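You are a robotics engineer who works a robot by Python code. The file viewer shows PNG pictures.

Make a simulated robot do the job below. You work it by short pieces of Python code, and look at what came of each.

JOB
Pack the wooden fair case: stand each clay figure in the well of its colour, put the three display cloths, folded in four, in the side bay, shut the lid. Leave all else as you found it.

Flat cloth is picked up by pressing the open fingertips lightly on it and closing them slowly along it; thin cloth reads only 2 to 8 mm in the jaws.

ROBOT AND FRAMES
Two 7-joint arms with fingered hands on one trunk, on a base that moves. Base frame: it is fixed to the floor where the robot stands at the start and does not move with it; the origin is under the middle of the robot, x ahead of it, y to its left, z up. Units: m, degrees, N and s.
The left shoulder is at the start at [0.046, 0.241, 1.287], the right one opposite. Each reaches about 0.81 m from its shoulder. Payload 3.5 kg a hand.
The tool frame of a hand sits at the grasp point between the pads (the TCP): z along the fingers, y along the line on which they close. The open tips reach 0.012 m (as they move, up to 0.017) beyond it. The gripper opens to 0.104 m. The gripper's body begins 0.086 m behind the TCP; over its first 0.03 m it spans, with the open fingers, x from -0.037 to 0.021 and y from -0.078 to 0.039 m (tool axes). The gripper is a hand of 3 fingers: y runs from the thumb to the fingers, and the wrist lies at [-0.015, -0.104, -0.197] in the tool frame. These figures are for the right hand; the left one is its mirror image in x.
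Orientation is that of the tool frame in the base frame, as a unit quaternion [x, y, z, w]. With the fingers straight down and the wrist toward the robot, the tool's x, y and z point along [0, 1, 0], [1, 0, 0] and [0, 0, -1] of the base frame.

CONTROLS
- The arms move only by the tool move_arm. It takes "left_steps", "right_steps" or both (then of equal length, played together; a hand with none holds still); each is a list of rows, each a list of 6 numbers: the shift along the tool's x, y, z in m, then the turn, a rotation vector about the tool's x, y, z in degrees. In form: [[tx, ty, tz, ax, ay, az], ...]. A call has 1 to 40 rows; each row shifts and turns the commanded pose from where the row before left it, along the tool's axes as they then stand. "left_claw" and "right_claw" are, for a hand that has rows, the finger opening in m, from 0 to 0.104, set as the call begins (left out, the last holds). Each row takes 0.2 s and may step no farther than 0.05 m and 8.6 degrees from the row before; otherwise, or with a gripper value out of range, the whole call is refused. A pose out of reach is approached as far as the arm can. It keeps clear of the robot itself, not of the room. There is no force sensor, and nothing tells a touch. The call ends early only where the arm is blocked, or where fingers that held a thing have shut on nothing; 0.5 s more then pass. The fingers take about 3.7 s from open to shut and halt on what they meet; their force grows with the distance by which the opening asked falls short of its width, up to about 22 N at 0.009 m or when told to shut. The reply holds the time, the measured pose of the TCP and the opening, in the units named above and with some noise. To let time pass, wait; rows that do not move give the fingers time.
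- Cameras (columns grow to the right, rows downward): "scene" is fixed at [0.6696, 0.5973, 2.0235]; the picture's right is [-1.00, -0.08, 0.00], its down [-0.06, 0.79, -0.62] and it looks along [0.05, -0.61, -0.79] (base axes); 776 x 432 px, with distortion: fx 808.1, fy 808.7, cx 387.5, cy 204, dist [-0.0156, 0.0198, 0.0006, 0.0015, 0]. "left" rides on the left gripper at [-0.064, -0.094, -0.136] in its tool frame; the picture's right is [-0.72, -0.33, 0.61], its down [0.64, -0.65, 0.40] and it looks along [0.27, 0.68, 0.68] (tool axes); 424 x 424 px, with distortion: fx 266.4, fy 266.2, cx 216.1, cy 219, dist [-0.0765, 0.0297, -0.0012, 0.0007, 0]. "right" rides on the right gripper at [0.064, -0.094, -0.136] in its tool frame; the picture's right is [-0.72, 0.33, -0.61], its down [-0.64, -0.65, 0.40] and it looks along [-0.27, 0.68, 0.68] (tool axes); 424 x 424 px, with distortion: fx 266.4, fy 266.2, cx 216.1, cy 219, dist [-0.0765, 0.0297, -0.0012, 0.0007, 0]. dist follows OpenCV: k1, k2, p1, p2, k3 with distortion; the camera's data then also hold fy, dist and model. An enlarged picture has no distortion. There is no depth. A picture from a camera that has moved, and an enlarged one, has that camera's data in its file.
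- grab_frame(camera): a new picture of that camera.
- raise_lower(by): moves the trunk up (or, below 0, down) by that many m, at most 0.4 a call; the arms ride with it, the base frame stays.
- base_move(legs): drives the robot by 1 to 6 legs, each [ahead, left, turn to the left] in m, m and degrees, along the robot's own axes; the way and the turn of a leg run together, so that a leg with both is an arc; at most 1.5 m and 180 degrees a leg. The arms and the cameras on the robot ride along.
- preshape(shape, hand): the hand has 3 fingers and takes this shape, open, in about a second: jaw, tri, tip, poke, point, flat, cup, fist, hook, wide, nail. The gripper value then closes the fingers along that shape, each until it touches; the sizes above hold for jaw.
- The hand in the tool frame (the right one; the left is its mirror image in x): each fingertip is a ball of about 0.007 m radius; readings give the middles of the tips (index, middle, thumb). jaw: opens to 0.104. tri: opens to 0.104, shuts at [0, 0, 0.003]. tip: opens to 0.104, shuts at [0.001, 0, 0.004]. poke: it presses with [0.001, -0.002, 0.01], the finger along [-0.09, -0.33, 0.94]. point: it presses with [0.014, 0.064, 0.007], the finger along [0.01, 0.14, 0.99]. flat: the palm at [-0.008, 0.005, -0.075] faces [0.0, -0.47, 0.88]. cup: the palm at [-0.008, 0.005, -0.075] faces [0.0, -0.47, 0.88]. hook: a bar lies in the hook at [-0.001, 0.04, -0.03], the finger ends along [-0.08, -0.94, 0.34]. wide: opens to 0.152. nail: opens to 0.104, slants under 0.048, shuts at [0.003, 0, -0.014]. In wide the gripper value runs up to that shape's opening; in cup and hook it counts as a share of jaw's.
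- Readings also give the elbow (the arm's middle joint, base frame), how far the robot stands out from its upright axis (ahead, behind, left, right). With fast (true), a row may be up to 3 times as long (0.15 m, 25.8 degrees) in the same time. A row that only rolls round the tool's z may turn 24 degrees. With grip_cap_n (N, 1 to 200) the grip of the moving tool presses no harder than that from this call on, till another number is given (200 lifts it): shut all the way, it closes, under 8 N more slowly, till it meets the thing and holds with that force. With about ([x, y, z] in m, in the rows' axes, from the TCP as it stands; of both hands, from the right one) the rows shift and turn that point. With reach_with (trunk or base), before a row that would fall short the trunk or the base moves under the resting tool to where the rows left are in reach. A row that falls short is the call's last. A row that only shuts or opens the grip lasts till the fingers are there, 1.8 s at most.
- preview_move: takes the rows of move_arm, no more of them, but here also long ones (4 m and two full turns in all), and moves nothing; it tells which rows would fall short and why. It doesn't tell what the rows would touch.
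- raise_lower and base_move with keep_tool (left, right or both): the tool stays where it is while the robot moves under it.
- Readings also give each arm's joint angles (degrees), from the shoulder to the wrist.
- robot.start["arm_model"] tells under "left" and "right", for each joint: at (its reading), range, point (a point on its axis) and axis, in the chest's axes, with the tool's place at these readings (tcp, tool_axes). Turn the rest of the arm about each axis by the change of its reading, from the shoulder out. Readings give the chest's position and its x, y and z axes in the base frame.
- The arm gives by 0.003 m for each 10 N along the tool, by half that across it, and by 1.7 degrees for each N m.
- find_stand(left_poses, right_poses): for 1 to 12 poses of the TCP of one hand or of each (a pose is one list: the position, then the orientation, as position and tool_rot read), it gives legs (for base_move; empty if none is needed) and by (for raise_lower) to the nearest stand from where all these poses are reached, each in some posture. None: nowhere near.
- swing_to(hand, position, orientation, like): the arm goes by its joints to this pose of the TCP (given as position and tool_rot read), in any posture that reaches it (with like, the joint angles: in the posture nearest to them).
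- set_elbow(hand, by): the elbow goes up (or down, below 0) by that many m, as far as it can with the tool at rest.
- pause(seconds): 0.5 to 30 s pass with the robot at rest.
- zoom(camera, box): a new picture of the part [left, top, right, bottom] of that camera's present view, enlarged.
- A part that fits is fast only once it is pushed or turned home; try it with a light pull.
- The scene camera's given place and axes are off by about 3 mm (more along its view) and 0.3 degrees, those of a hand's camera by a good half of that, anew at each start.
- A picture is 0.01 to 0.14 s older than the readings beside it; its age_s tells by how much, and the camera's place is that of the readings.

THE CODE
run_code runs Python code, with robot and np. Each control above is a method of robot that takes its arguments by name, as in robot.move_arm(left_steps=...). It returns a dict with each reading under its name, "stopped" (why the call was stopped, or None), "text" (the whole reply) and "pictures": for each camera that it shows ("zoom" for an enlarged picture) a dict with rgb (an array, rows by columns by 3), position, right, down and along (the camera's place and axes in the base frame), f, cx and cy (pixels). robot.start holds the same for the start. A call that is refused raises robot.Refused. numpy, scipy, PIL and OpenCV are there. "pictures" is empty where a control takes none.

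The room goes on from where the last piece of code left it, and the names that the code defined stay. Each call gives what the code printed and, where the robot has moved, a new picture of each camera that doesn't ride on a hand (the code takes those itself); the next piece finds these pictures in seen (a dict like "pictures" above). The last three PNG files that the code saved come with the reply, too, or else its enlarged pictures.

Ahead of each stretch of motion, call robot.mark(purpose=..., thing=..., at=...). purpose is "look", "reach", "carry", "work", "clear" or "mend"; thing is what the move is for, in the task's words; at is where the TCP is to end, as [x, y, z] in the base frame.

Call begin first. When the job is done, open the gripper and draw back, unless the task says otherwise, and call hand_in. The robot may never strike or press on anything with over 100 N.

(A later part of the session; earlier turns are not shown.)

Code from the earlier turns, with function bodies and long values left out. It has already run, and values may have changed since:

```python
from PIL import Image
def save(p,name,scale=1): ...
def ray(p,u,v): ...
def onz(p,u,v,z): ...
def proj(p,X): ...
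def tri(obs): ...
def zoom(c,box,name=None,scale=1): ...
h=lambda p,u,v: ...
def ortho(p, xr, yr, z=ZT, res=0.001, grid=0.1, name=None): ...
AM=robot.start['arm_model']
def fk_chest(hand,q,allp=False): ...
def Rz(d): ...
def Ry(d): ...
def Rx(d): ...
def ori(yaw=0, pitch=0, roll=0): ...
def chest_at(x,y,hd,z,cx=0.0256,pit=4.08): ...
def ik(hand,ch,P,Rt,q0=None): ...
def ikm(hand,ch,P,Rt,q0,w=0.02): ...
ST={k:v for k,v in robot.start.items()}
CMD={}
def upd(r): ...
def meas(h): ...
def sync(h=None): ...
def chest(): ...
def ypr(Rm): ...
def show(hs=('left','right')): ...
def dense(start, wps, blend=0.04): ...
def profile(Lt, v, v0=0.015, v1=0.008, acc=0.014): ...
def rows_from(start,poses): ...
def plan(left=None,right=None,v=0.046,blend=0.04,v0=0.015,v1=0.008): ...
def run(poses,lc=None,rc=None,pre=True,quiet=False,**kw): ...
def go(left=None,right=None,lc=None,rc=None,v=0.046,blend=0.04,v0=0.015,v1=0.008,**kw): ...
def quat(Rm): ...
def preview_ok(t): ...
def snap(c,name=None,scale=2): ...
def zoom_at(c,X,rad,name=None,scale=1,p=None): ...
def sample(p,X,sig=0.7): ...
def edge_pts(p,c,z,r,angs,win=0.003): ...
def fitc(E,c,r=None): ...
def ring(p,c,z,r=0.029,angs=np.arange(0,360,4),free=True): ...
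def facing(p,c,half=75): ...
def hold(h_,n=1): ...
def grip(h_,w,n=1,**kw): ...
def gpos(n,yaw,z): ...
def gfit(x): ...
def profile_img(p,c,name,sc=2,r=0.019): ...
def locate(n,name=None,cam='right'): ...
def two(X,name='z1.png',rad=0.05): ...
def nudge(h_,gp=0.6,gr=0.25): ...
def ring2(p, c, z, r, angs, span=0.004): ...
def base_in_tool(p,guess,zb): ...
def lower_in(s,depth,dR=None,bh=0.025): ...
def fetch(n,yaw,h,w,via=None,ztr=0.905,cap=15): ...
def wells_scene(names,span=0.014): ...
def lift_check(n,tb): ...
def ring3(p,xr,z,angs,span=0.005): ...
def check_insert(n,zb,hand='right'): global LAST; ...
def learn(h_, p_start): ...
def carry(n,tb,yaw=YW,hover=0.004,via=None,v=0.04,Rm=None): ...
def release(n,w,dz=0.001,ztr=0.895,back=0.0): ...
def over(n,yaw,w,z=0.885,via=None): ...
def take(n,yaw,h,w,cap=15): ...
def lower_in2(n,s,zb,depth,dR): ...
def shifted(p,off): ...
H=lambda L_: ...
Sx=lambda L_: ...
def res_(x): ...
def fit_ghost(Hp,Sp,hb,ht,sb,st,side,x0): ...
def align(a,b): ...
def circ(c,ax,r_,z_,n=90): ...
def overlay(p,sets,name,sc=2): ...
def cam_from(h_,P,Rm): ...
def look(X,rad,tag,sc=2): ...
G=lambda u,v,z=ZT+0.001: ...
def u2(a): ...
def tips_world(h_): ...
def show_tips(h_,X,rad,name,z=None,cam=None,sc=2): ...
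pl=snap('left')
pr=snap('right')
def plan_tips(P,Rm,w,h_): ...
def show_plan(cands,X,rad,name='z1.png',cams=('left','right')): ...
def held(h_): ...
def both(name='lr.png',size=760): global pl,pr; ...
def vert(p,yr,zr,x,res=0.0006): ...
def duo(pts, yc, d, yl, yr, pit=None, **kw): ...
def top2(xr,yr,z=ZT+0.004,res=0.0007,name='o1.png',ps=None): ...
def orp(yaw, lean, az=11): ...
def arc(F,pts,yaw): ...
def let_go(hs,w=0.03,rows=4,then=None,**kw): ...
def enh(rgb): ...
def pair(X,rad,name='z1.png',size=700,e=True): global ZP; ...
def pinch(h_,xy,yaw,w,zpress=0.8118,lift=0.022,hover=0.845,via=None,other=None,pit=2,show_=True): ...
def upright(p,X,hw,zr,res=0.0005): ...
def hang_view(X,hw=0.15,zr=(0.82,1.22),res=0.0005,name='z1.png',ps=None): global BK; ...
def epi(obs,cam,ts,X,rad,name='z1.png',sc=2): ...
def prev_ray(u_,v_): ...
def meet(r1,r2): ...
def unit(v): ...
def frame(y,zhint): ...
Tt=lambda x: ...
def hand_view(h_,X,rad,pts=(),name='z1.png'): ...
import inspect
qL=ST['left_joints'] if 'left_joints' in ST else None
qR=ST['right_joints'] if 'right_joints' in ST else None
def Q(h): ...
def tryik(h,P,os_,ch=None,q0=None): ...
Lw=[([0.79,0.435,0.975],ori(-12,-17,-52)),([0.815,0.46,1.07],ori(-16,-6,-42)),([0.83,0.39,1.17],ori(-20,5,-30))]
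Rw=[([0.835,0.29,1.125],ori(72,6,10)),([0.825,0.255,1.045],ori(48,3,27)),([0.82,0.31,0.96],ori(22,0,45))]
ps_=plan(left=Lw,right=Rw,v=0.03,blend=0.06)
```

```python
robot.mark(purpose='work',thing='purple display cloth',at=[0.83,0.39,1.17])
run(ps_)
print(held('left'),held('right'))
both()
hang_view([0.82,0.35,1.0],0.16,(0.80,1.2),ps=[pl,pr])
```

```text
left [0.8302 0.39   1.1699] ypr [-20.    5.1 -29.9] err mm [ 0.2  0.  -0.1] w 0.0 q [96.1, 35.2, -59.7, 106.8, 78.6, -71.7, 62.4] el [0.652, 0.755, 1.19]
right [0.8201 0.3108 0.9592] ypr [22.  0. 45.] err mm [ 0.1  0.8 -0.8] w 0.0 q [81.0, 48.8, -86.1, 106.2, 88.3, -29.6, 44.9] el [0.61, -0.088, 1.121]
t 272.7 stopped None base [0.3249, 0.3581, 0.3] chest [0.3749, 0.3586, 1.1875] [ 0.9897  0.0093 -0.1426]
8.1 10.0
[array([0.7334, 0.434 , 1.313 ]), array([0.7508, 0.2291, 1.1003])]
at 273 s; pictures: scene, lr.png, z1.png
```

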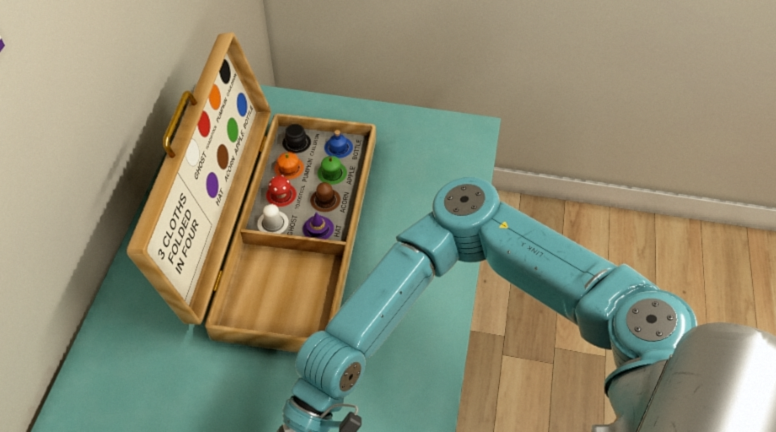

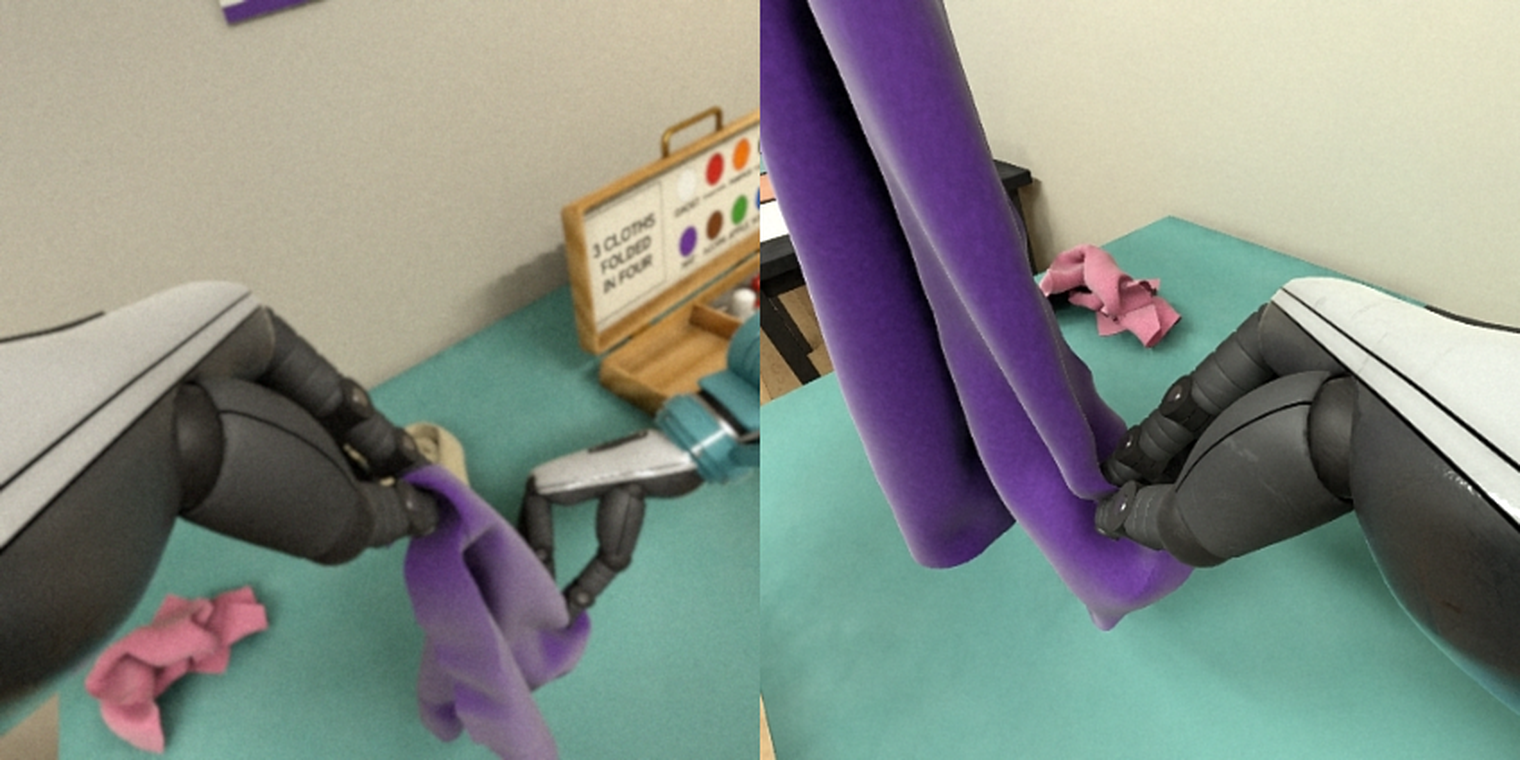

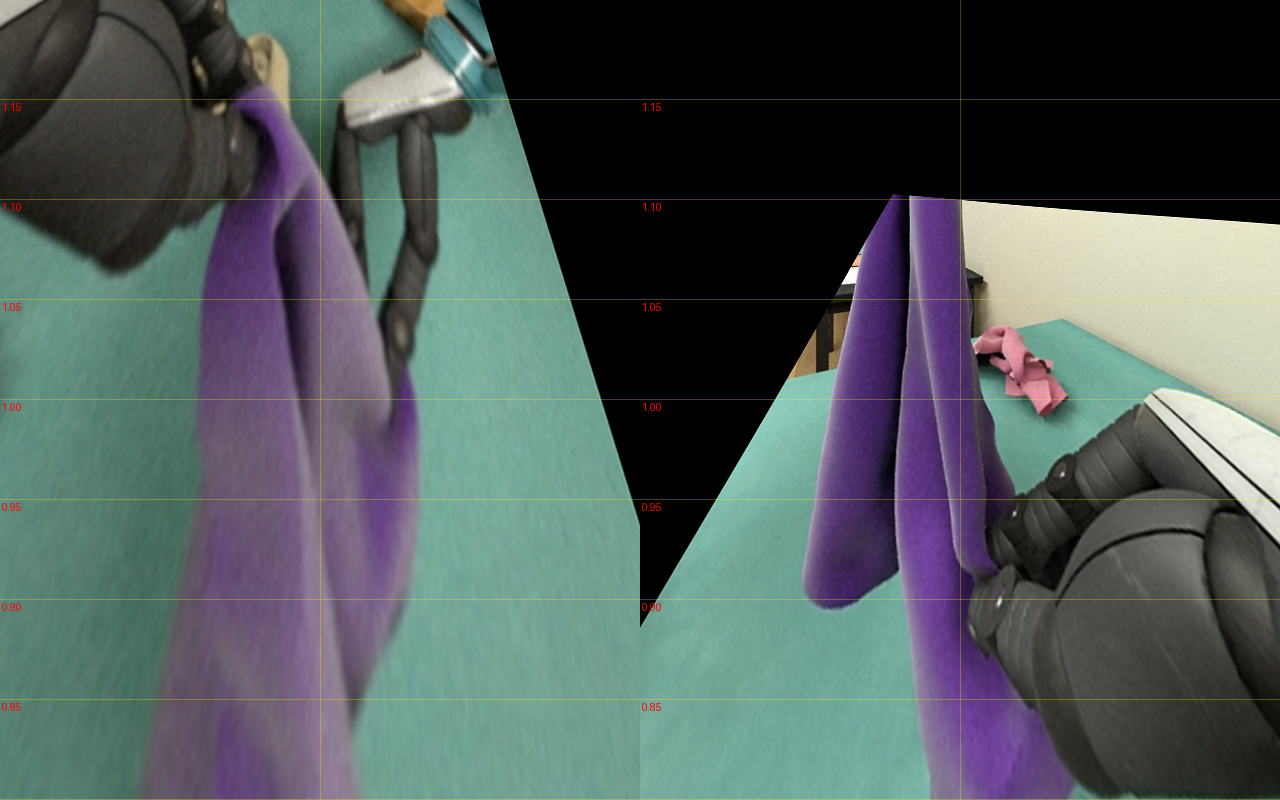

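```python
robot.mark(purpose='reach',thing='purple display cloth',at=[0.83,0.26,0.95])
let_go(['right'],0.05,3,then=dict(right=[([0.825,0.26,0.955],ori(22,0,50))],v=0.02))
robot.pause(seconds=0.8)
print(held('left'))
both()
hang_view([0.83,0.38,1.0],0.16,(0.78,1.18),ps=[pl,pr])
```

```text
right [0.8245 0.2605 0.9552] ypr [22.2  0.5 49.9] err mm [-0.5  0.5  0.2] w 0.0502 q [73.0, 55.1, -78.3, 102.3, 108.8, -31.2, 21.6] el [0.579, -0.111, 1.107]
t 275.9 stopped None base [0.3249, 0.3581, 0.3] chest [0.3749, 0.3587, 1.1875] [ 0.9897  0.0093 -0.1427]
8.1
[array([0.7334, 0.4341, 1.313 ]), array([0.7596, 0.1675, 1.0909])]
at 277 s; pictures: scene, lr.png, z1.png
```

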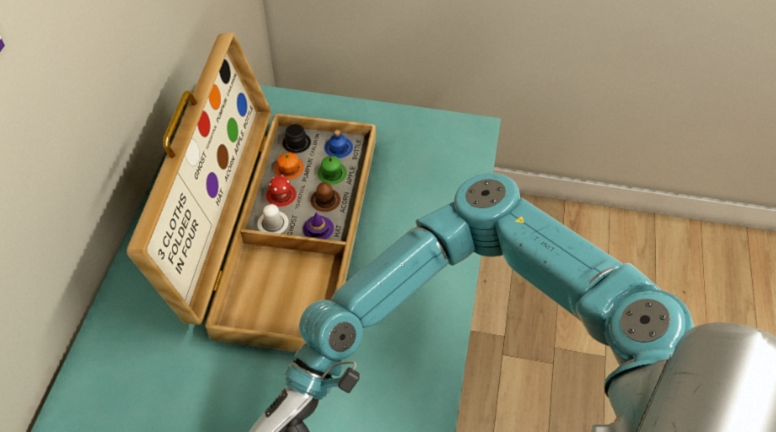

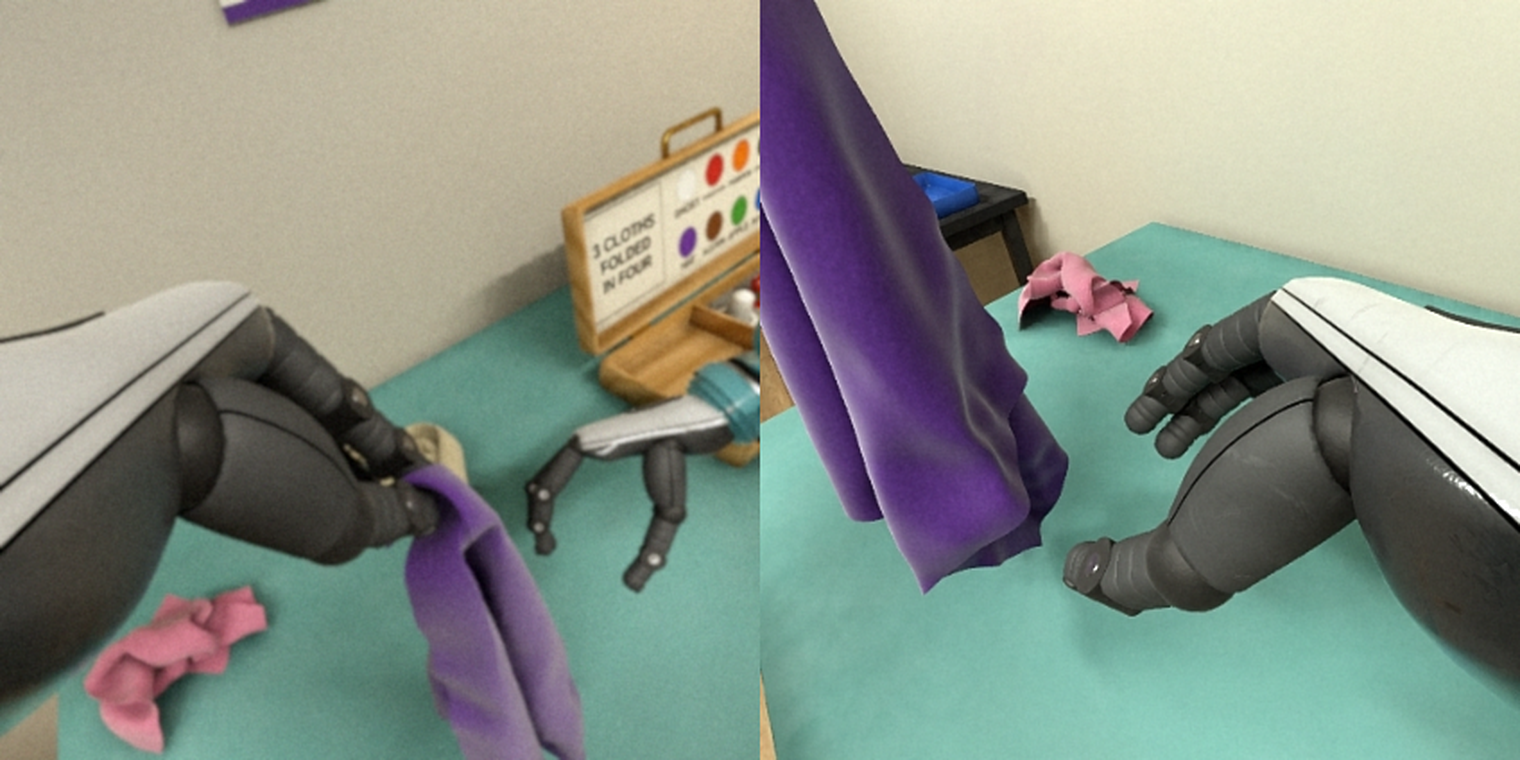

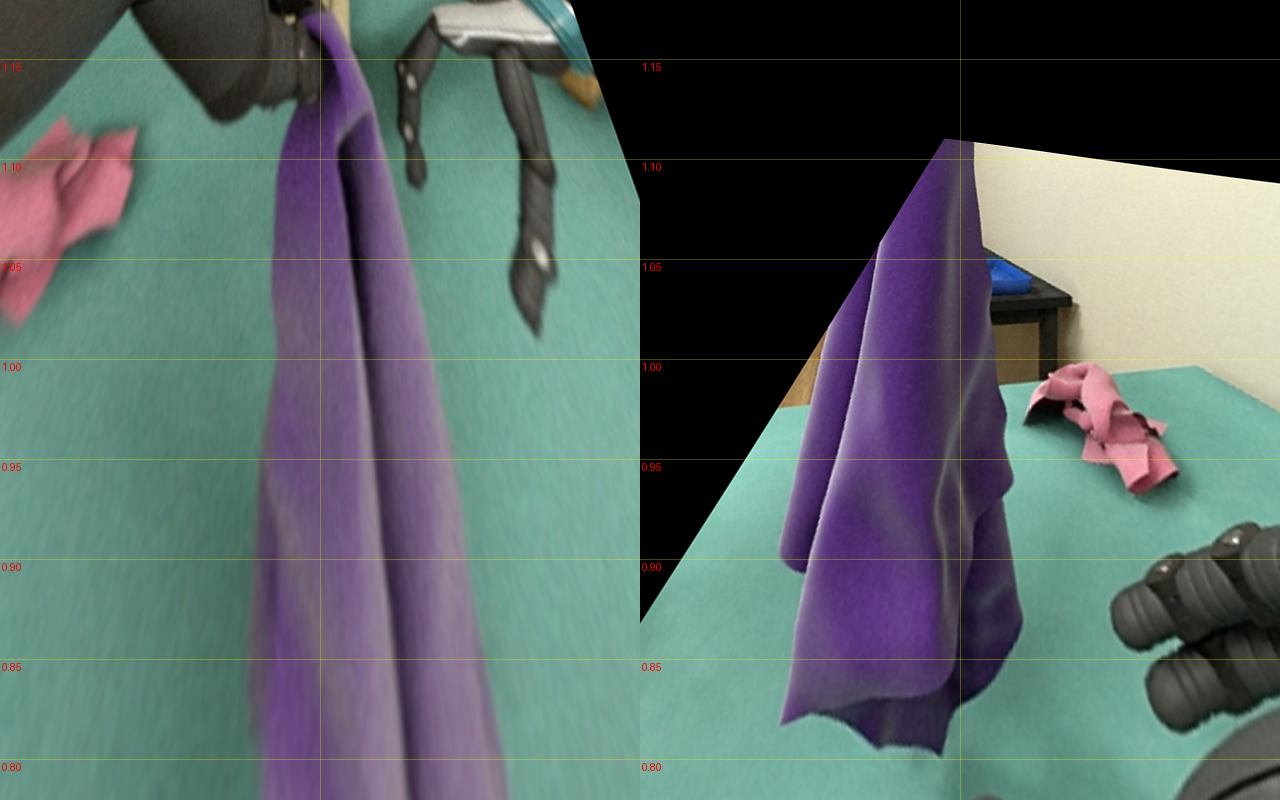

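```python
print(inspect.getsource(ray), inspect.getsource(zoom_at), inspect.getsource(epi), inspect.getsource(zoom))
o,d=ray(pr,92.3,330.5)
PL=np.array(ST['left_position'])
for t in np.arange(0.18,0.36,0.02):
    X=o+t*d/np.linalg.norm(d); print(round(t,2),X,round(np.linalg.norm(X-PL),3),proj(pl,X))
za=zoom('right',[20,180,220,380],'z1.png')
zb=zoom('left',[200,250,374,424],'z2.png')
```

```text
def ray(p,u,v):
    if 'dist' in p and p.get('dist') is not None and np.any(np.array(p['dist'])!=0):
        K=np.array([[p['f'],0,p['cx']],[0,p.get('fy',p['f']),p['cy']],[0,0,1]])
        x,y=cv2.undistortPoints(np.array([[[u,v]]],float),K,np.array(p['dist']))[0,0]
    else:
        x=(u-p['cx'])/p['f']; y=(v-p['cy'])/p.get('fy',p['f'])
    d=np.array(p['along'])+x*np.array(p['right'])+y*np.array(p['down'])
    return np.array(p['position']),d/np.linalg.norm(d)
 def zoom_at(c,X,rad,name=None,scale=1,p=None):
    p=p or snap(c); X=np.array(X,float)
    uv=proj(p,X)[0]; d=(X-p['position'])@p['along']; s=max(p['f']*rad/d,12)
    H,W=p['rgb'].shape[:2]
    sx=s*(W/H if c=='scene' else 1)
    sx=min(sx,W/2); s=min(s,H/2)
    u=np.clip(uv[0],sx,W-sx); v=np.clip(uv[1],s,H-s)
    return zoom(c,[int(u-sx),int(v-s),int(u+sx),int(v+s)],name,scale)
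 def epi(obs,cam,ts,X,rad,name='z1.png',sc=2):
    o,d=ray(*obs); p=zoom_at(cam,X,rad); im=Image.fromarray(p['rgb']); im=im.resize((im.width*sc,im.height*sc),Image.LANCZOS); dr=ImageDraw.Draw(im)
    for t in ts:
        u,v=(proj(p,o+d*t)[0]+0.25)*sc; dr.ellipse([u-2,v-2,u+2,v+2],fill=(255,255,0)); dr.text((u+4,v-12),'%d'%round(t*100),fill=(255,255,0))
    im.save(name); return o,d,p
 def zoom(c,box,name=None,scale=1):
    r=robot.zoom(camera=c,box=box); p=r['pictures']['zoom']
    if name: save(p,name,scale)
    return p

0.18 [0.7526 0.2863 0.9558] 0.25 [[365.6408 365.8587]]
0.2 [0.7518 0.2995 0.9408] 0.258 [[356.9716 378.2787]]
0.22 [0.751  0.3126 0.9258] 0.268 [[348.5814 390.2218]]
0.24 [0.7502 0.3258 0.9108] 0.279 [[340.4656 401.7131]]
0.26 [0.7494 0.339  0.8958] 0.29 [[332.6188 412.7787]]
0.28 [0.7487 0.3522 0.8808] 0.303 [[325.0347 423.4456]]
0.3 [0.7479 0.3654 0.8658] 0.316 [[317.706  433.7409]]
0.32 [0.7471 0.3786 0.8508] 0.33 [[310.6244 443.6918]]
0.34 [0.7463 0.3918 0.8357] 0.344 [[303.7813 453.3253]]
at 278 s; pictures: z1.png, z2.png
```

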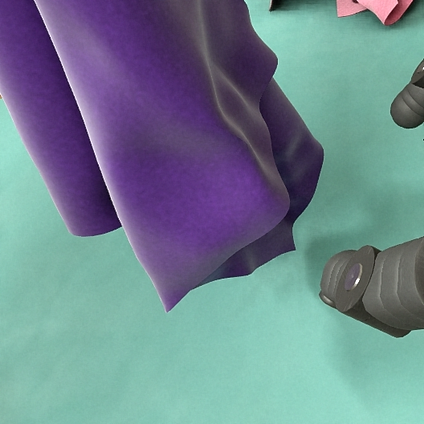

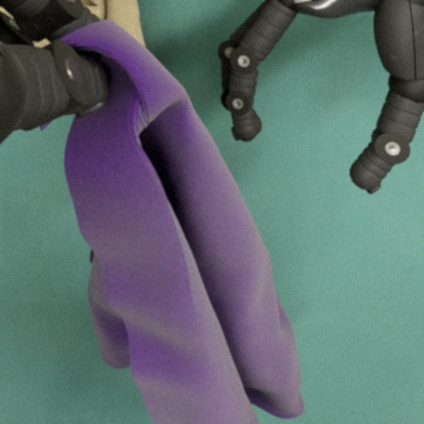

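```python
zc=zoom('right',[60,280,150,370],'z2.png',2)
o,d,p_=epi((za,167,312),'left',np.arange(0.22,0.29,0.01),[0.75,0.345,0.89],0.07,'z1.png',2)
```

```text
at 278 s; pictures: z2.png, z1.png
```

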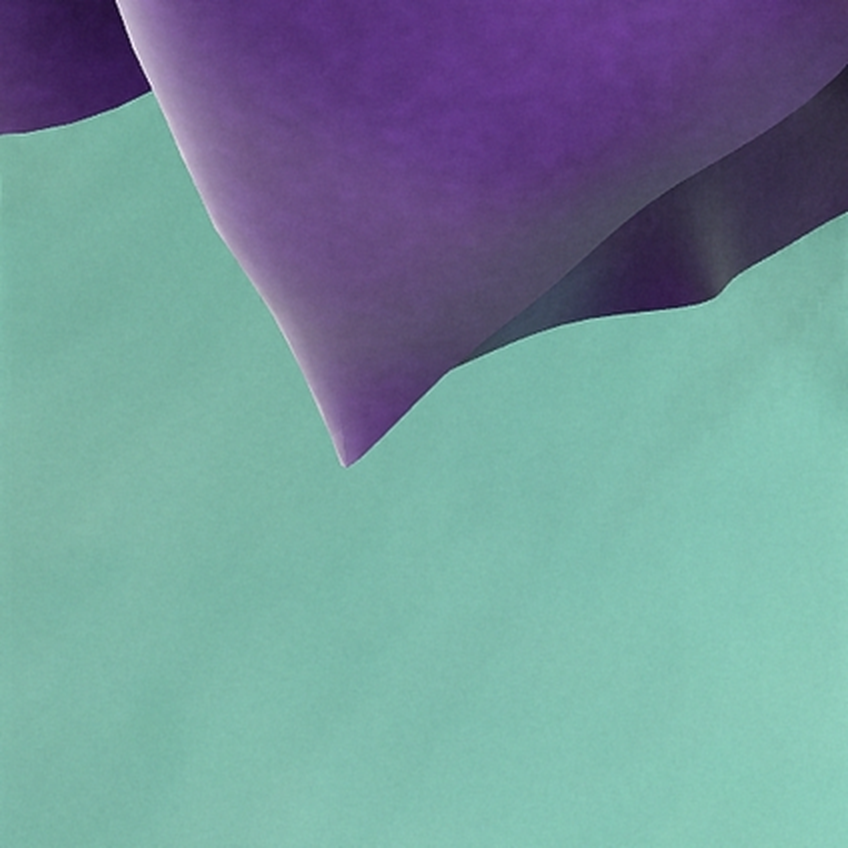

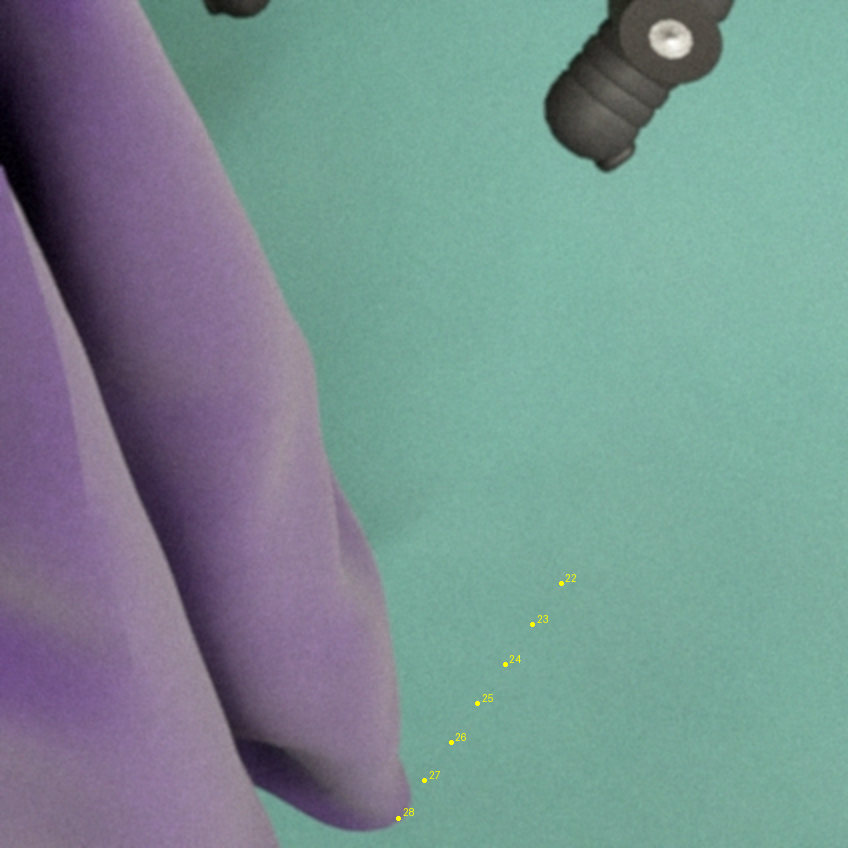

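```python
zc=zoom('right',[90,150,210,320]); Image.fromarray(enh(zc['rgb'])).resize((zc['rgb'].shape[1]*2,zc['rgb'].shape[0]*2),Image.LANCZOS).save('z2.png'); print(zc['rgb'].shape)
for uv in [(277,62),(322,155),(295,250),(290,215)]:
    o,d=ray(za,*uv); print(uv)
    for t in np.arange(0.22,0.44,0.03):
        X=o+t*d; print('  ',round(t,2),X,round(np.linalg.norm(X-PL),3),proj(pl,X).round(0))
```

```text
(424, 424, 3)
(277, 62)
   0.22 [0.8363 0.3336 0.9687] 0.209 [[284. 336.]]
   0.25 [0.8467 0.3563 0.9521] 0.221 [[266. 346.]]
   0.28 [0.8572 0.3789 0.9354] 0.236 [[249. 356.]]
   0.31 [0.8676 0.4016 0.9188] 0.254 [[233. 365.]]
   0.34 [0.8781 0.4242 0.9021] 0.274 [[218. 374.]]
   0.37 [0.8885 0.4469 0.8854] 0.296 [[204. 382.]]
   0.4 [0.899  0.4696 0.8688] 0.319 [[191. 389.]]
   0.43 [0.9094 0.4922 0.8521] 0.343 [[178. 396.]]
(322, 155)
   0.22 [0.8277 0.3091 0.9369] 0.247 [[302. 338.]]
   0.25 [0.837  0.3284 0.9159] 0.261 [[287. 348.]]
   0.28 [0.8463 0.3477 0.8949] 0.279 [[273. 357.]]
   0.31 [0.8556 0.367  0.8739] 0.298 [[260. 366.]]
   0.34 [0.8649 0.3863 0.8529] 0.319 [[248. 374.]]
   0.37 [0.8742 0.4056 0.8319] 0.341 [[237. 381.]]
   0.4 [0.8834 0.4249 0.8109] 0.364 [[226. 388.]]
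   0.43 [0.8927 0.4442 0.7899] 0.389 [[216. 394.]]
(295, 250)
   0.22 [0.7975 0.2981 0.918 ] 0.27 [[324. 355.]]
   0.25 [0.8027 0.3159 0.8944] 0.287 [[311. 366.]]
   0.28 [0.8078 0.3337 0.8708] 0.305 [[299. 377.]]
   0.31 [0.813  0.3516 0.8472] 0.325 [[288. 387.]]
   0.34 [0.8182 0.3694 0.8237] 0.347 [[277. 397.]]
   0.37 [0.8233 0.3872 0.8001] 0.37 [[268. 405.]]
   0.4 [0.8285 0.405  0.7765] 0.394 [[258. 413.]]
   0.43 [0.8337 0.4228 0.7529] 0.418 [[250. 421.]]
(290, 215)
   0.22 [0.8044 0.3061 0.926 ] 0.259 [[317. 353.]]
   0.25 [0.8105 0.325  0.9035] 0.275 [[303. 364.]]
   0.28 [0.8167 0.3438 0.881 ] 0.293 [[290. 375.]]
   0.31 [0.8228 0.3627 0.8585] 0.313 [[278. 385.]]
   0.34 [0.8289 0.3816 0.8361] 0.334 [[266. 394.]]
   0.37 [0.835  0.4005 0.8136] 0.356 [[256. 403.]]
   0.4 [0.8411 0.4194 0.7911] 0.38 [[246. 411.]]
   0.43 [0.8472 0.4383 0.7686] 0.404 [[237. 418.]]
at 278 s; pictures: z2.png
```

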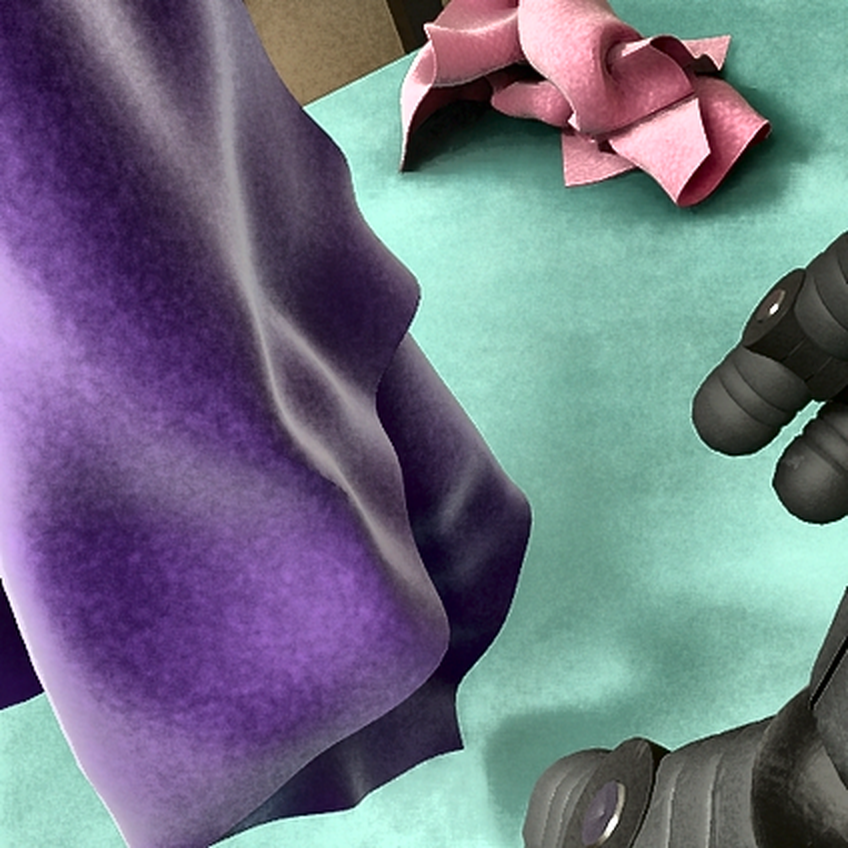

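```python
robot.mark(purpose='work',thing='purple display cloth',at=[0.84,0.40,1.185])
go(left=[([0.84,0.40,1.185],ori(-92,5,-25))],v=0.035)
robot.pause(seconds=1.0)
print(held('left'))
both()
hang_view([0.84,0.40,1.0],0.16,(0.78,1.18),ps=[pl,pr])
```

```text
left [0.8398 0.3996 1.1847] ypr [-92.2   4.9 -25.1] err mm [-0.2 -0.4 -0.3] w 0.0 q [106.1, 3.0, -53.2, 30.6, 112.1, -109.6, -38.6] el [0.69, 0.595, 1.243]
t 281.1 stopped None base [0.3249, 0.3581, 0.3] chest [0.375, 0.3586, 1.1874] [ 0.9897  0.0093 -0.1428]
4.9
[array([0.8392, 0.5055, 1.3281]), array([0.7596, 0.1675, 1.0909])]
at 282 s; pictures: scene, lr.png, z1.png
```

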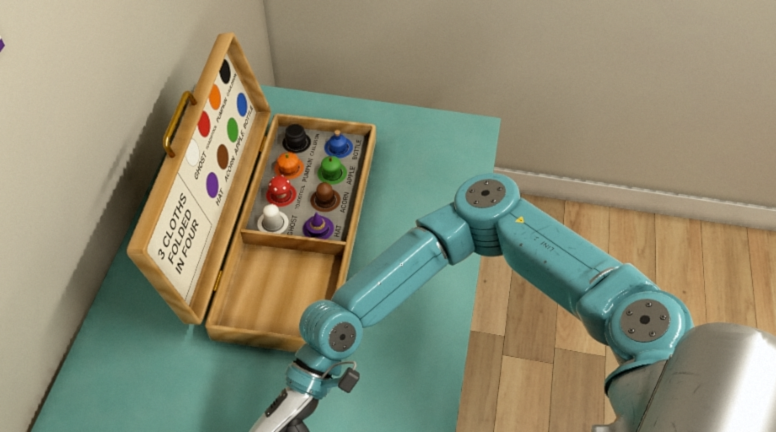

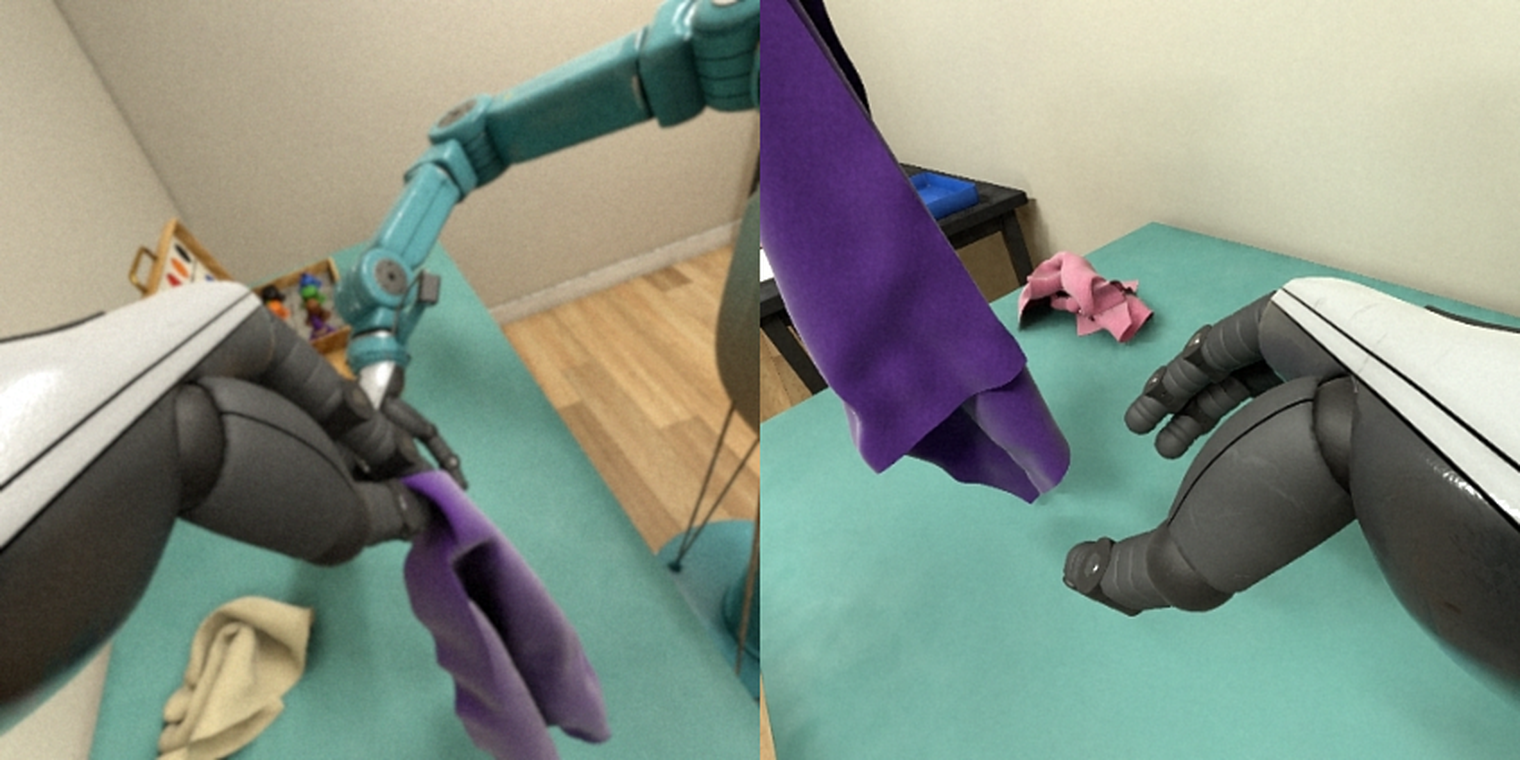

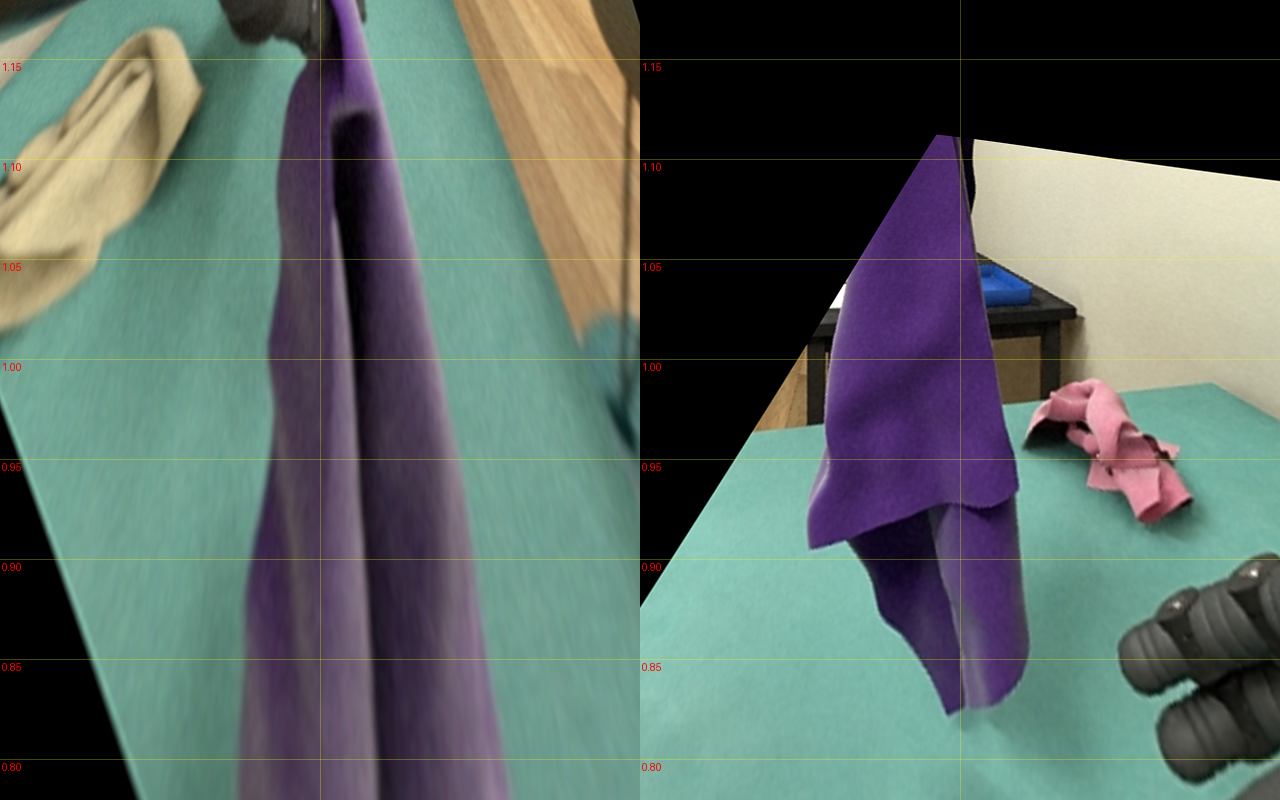

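```python
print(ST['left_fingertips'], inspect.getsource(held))
PL=np.array(ST['left_position'])
za=zoom('right',[30,140,190,300]); Image.fromarray(enh(za['rgb'])).resize((848,848),Image.LANCZOS).save('z1.png')
zb=zoom('left',[190,220,300,330]); Image.fromarray(enh(zb['rgb'])).resize((848,848),Image.LANCZOS).save('z2.png')
def scan(p,uv,ts,other=None,P=None):
    o,d=ray(p,*uv)
    for t in ts:
        X=o+t*d; print('  ',round(t,3),X,round(np.linalg.norm(X-(PL if P is None else P)),3),proj(other,X).round(0) if other else '')
for uv in [(267/760*424,365/760*424),(118/760*424,472/760*424),(274/760*424,502/760*424)]:
    print(uv); scan(pr,uv,np.arange(0.22,0.42,0.025),pl)
```

```text
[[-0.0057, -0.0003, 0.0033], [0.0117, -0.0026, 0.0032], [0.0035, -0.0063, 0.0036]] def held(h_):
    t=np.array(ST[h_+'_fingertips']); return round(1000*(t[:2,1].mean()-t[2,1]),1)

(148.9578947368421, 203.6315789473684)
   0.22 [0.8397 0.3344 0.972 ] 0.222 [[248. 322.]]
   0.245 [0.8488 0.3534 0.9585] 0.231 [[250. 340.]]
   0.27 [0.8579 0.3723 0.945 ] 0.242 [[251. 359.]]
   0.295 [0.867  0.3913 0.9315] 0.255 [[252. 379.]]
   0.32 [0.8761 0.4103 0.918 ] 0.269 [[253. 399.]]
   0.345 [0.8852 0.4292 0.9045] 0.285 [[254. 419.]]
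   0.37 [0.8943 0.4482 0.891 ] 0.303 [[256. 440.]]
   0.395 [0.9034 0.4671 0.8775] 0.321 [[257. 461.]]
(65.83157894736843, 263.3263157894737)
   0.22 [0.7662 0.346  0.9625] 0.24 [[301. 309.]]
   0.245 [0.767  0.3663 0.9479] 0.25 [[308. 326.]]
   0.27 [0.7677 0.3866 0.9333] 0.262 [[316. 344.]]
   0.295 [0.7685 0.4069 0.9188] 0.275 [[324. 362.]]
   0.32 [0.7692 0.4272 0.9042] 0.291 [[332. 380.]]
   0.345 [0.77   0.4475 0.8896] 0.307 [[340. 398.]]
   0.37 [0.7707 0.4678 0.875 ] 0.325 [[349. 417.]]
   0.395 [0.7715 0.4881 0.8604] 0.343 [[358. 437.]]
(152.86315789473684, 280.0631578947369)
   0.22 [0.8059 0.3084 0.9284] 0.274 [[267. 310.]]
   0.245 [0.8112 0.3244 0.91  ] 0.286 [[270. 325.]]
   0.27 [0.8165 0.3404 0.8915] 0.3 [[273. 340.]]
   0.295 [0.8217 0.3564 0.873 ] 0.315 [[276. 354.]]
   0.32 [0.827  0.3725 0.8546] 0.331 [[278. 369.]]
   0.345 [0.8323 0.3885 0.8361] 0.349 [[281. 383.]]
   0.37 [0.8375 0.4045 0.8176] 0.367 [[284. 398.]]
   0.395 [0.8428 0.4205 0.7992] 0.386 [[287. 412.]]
at 282 s; pictures: z1.png, z2.png
```

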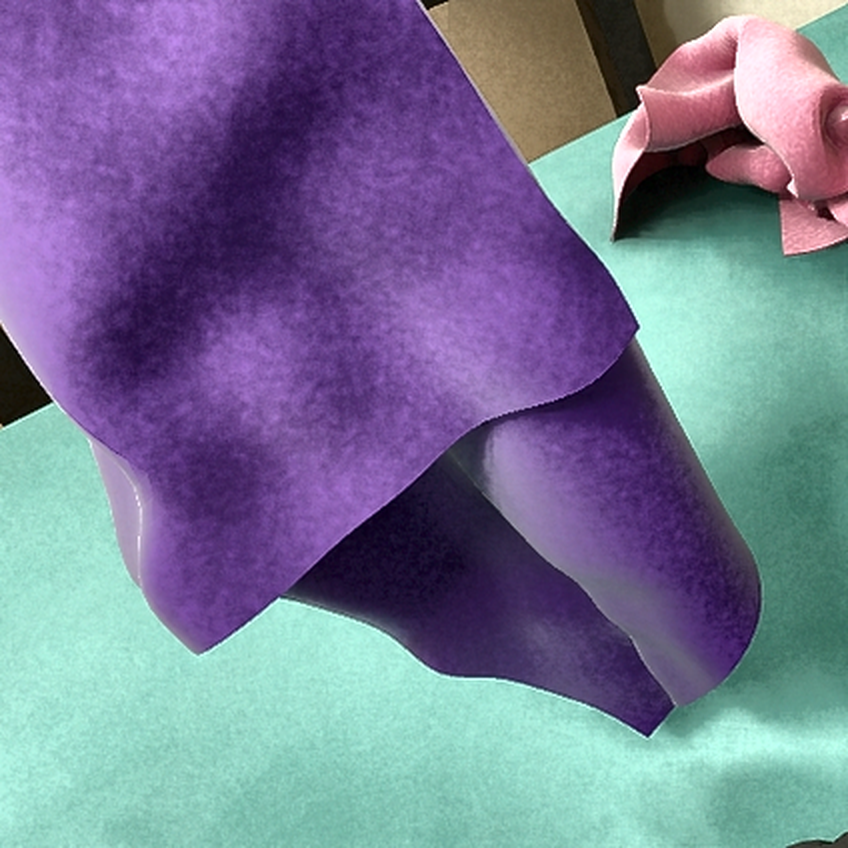

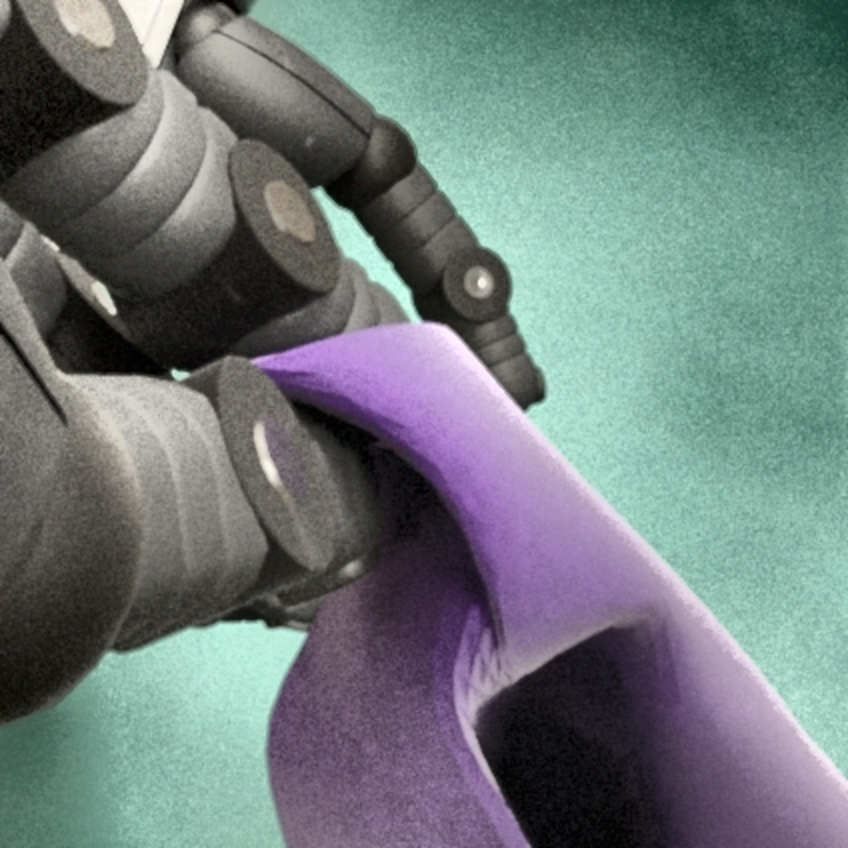

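```python
tryik('left',[0.79,0.37,1.185],[(-120,8,-10),(-120,8,-25),(-120,20,-10),(-115,20,-20),(-120,5,0)])
tryik('left',[0.77,0.39,1.185],[(-120,8,-10),(-120,8,-25),(-120,20,-10),(-115,20,-20),(-120,5,0)])
tryik('right',[0.85,0.33,0.97],[(35,0,55),(45,0,50),(35,-10,55)])
```

```text
l [0.79  0.37  1.185] (-120, 8, -10) [ 114.    8.  -81.   50.  142. -101.  -61.] e 0.0 m 14 el [0.68 0.62 1.27]
l [0.79  0.37  1.185] (-120, 8, -25) [ 118.   -4. -104.   26.  163. -114.  -63.] e 0.006 m 1 el [0.68 0.55 1.28]
l [0.79  0.37  1.185] (-120, 20, -10) [106.  12. -71.  52. 141. -98. -59.] e 0.0 m 17 el [0.69 0.64 1.23]
l [0.79  0.37  1.185] (-115, 20, -20) [ 105.   10.  -70.   47.  142. -101.  -50.] e 0.0 m 14 el [0.69 0.63 1.23]
l [0.79  0.37  1.185] (-120, 5, 0) [114.  15. -79.  63. 137. -92. -61.] e 0.0 m 23 el [0.68 0.65 1.27]
l [0.77  0.39  1.185] (-120, 8, -10) [113.  15. -79.  62. 141. -98. -56.] e 0.0 m 17 el [0.68 0.66 1.26]
l [0.77  0.39  1.185] (-120, 8, -25) [ 112.    5.  -80.   42.  144. -112.  -52.] e 0.0 m 3 el [0.69 0.6  1.26]
l [0.77  0.39  1.185] (-120, 20, -10) [103.  18. -68.  64. 141. -96. -54.] e 0.0 m 19 el [0.68 0.67 1.22]
l [0.77  0.39  1.185] (-115, 20, -20) [103.  17. -68.  60. 142. -98. -45.] e 0.0 m 17 el [0.69 0.66 1.22]
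l [0.77  0.39  1.185] (-120, 5, 0) [112.  20. -75.  73. 134. -91. -57.] e 0.0 m 24 el [0.67 0.68 1.26]
r [0.85 0.33 0.97] (35, 0, 55) [ 74.  36. -73.  81. 123. -47.   4.] e 0.0 m 41 el [ 0.64 -0.04  1.09]
r [0.85 0.33 0.97] (45, 0, 50) [ 77.  31. -72.  72. 123. -58.  -4.] e 0.0 m 41 el [ 0.66 -0.01  1.09]
r [0.85 0.33 0.97] (35, -10, 55) [ 77.  29. -72.  68. 125. -62.   1.] e 0.0 m 39 el [ 0.66 -0.    1.09]
at 282 s; pictures: none, as the robot has not moved
```

```python
robot.mark(purpose='reach',thing='purple display cloth',at=[0.85,0.31,0.965])
pr_old=pr; za_old=za
go(left=[([0.78,0.385,1.185],ori(-119,10,-10))],right=[([0.86,0.31,0.965],ori(36,0,55))],v=0.02)
robot.pause(seconds=1.0)
print(held('left'),ST['left_fingertips'])
PL=np.array(ST['left_position'])
both()
hang_view([0.78,0.385,1.0],0.16,(0.78,1.18),ps=[pl,pr])
```

```text
left [0.7805 0.385  1.1844] ypr [-119.    10.   -10.5] err mm [ 0.5  0.  -0.6] w 0.0 q [103.9, 11.0, -61.3, 57.2, 127.6, -104.6, -51.2] el [0.69, 0.635, 1.23]
right [0.8595 0.3098 0.965 ] ypr [36.1  0.1 54.7] err mm [-0.5 -0.2  0. ] w 0.0502 q [73.2, 36.2, -71.4, 75.9, 125.2, -50.9, -1.0] el [0.637, -0.036, 1.085]
t 284.8 stopped None base [0.3249, 0.3581, 0.3] chest [0.3745, 0.3585, 1.1887] [ 0.9899  0.0093 -0.1415]
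5.9 [[-0.0057, -0.0003, 0.0033], [0.0136, -0.0012, 0.0048], [0.0032, -0.0066, 0.0014]]
[array([0.7992, 0.5072, 1.3129]), array([0.8257, 0.1953, 1.0954])]
at 286 s; pictures: scene, lr.png, z1.png
```

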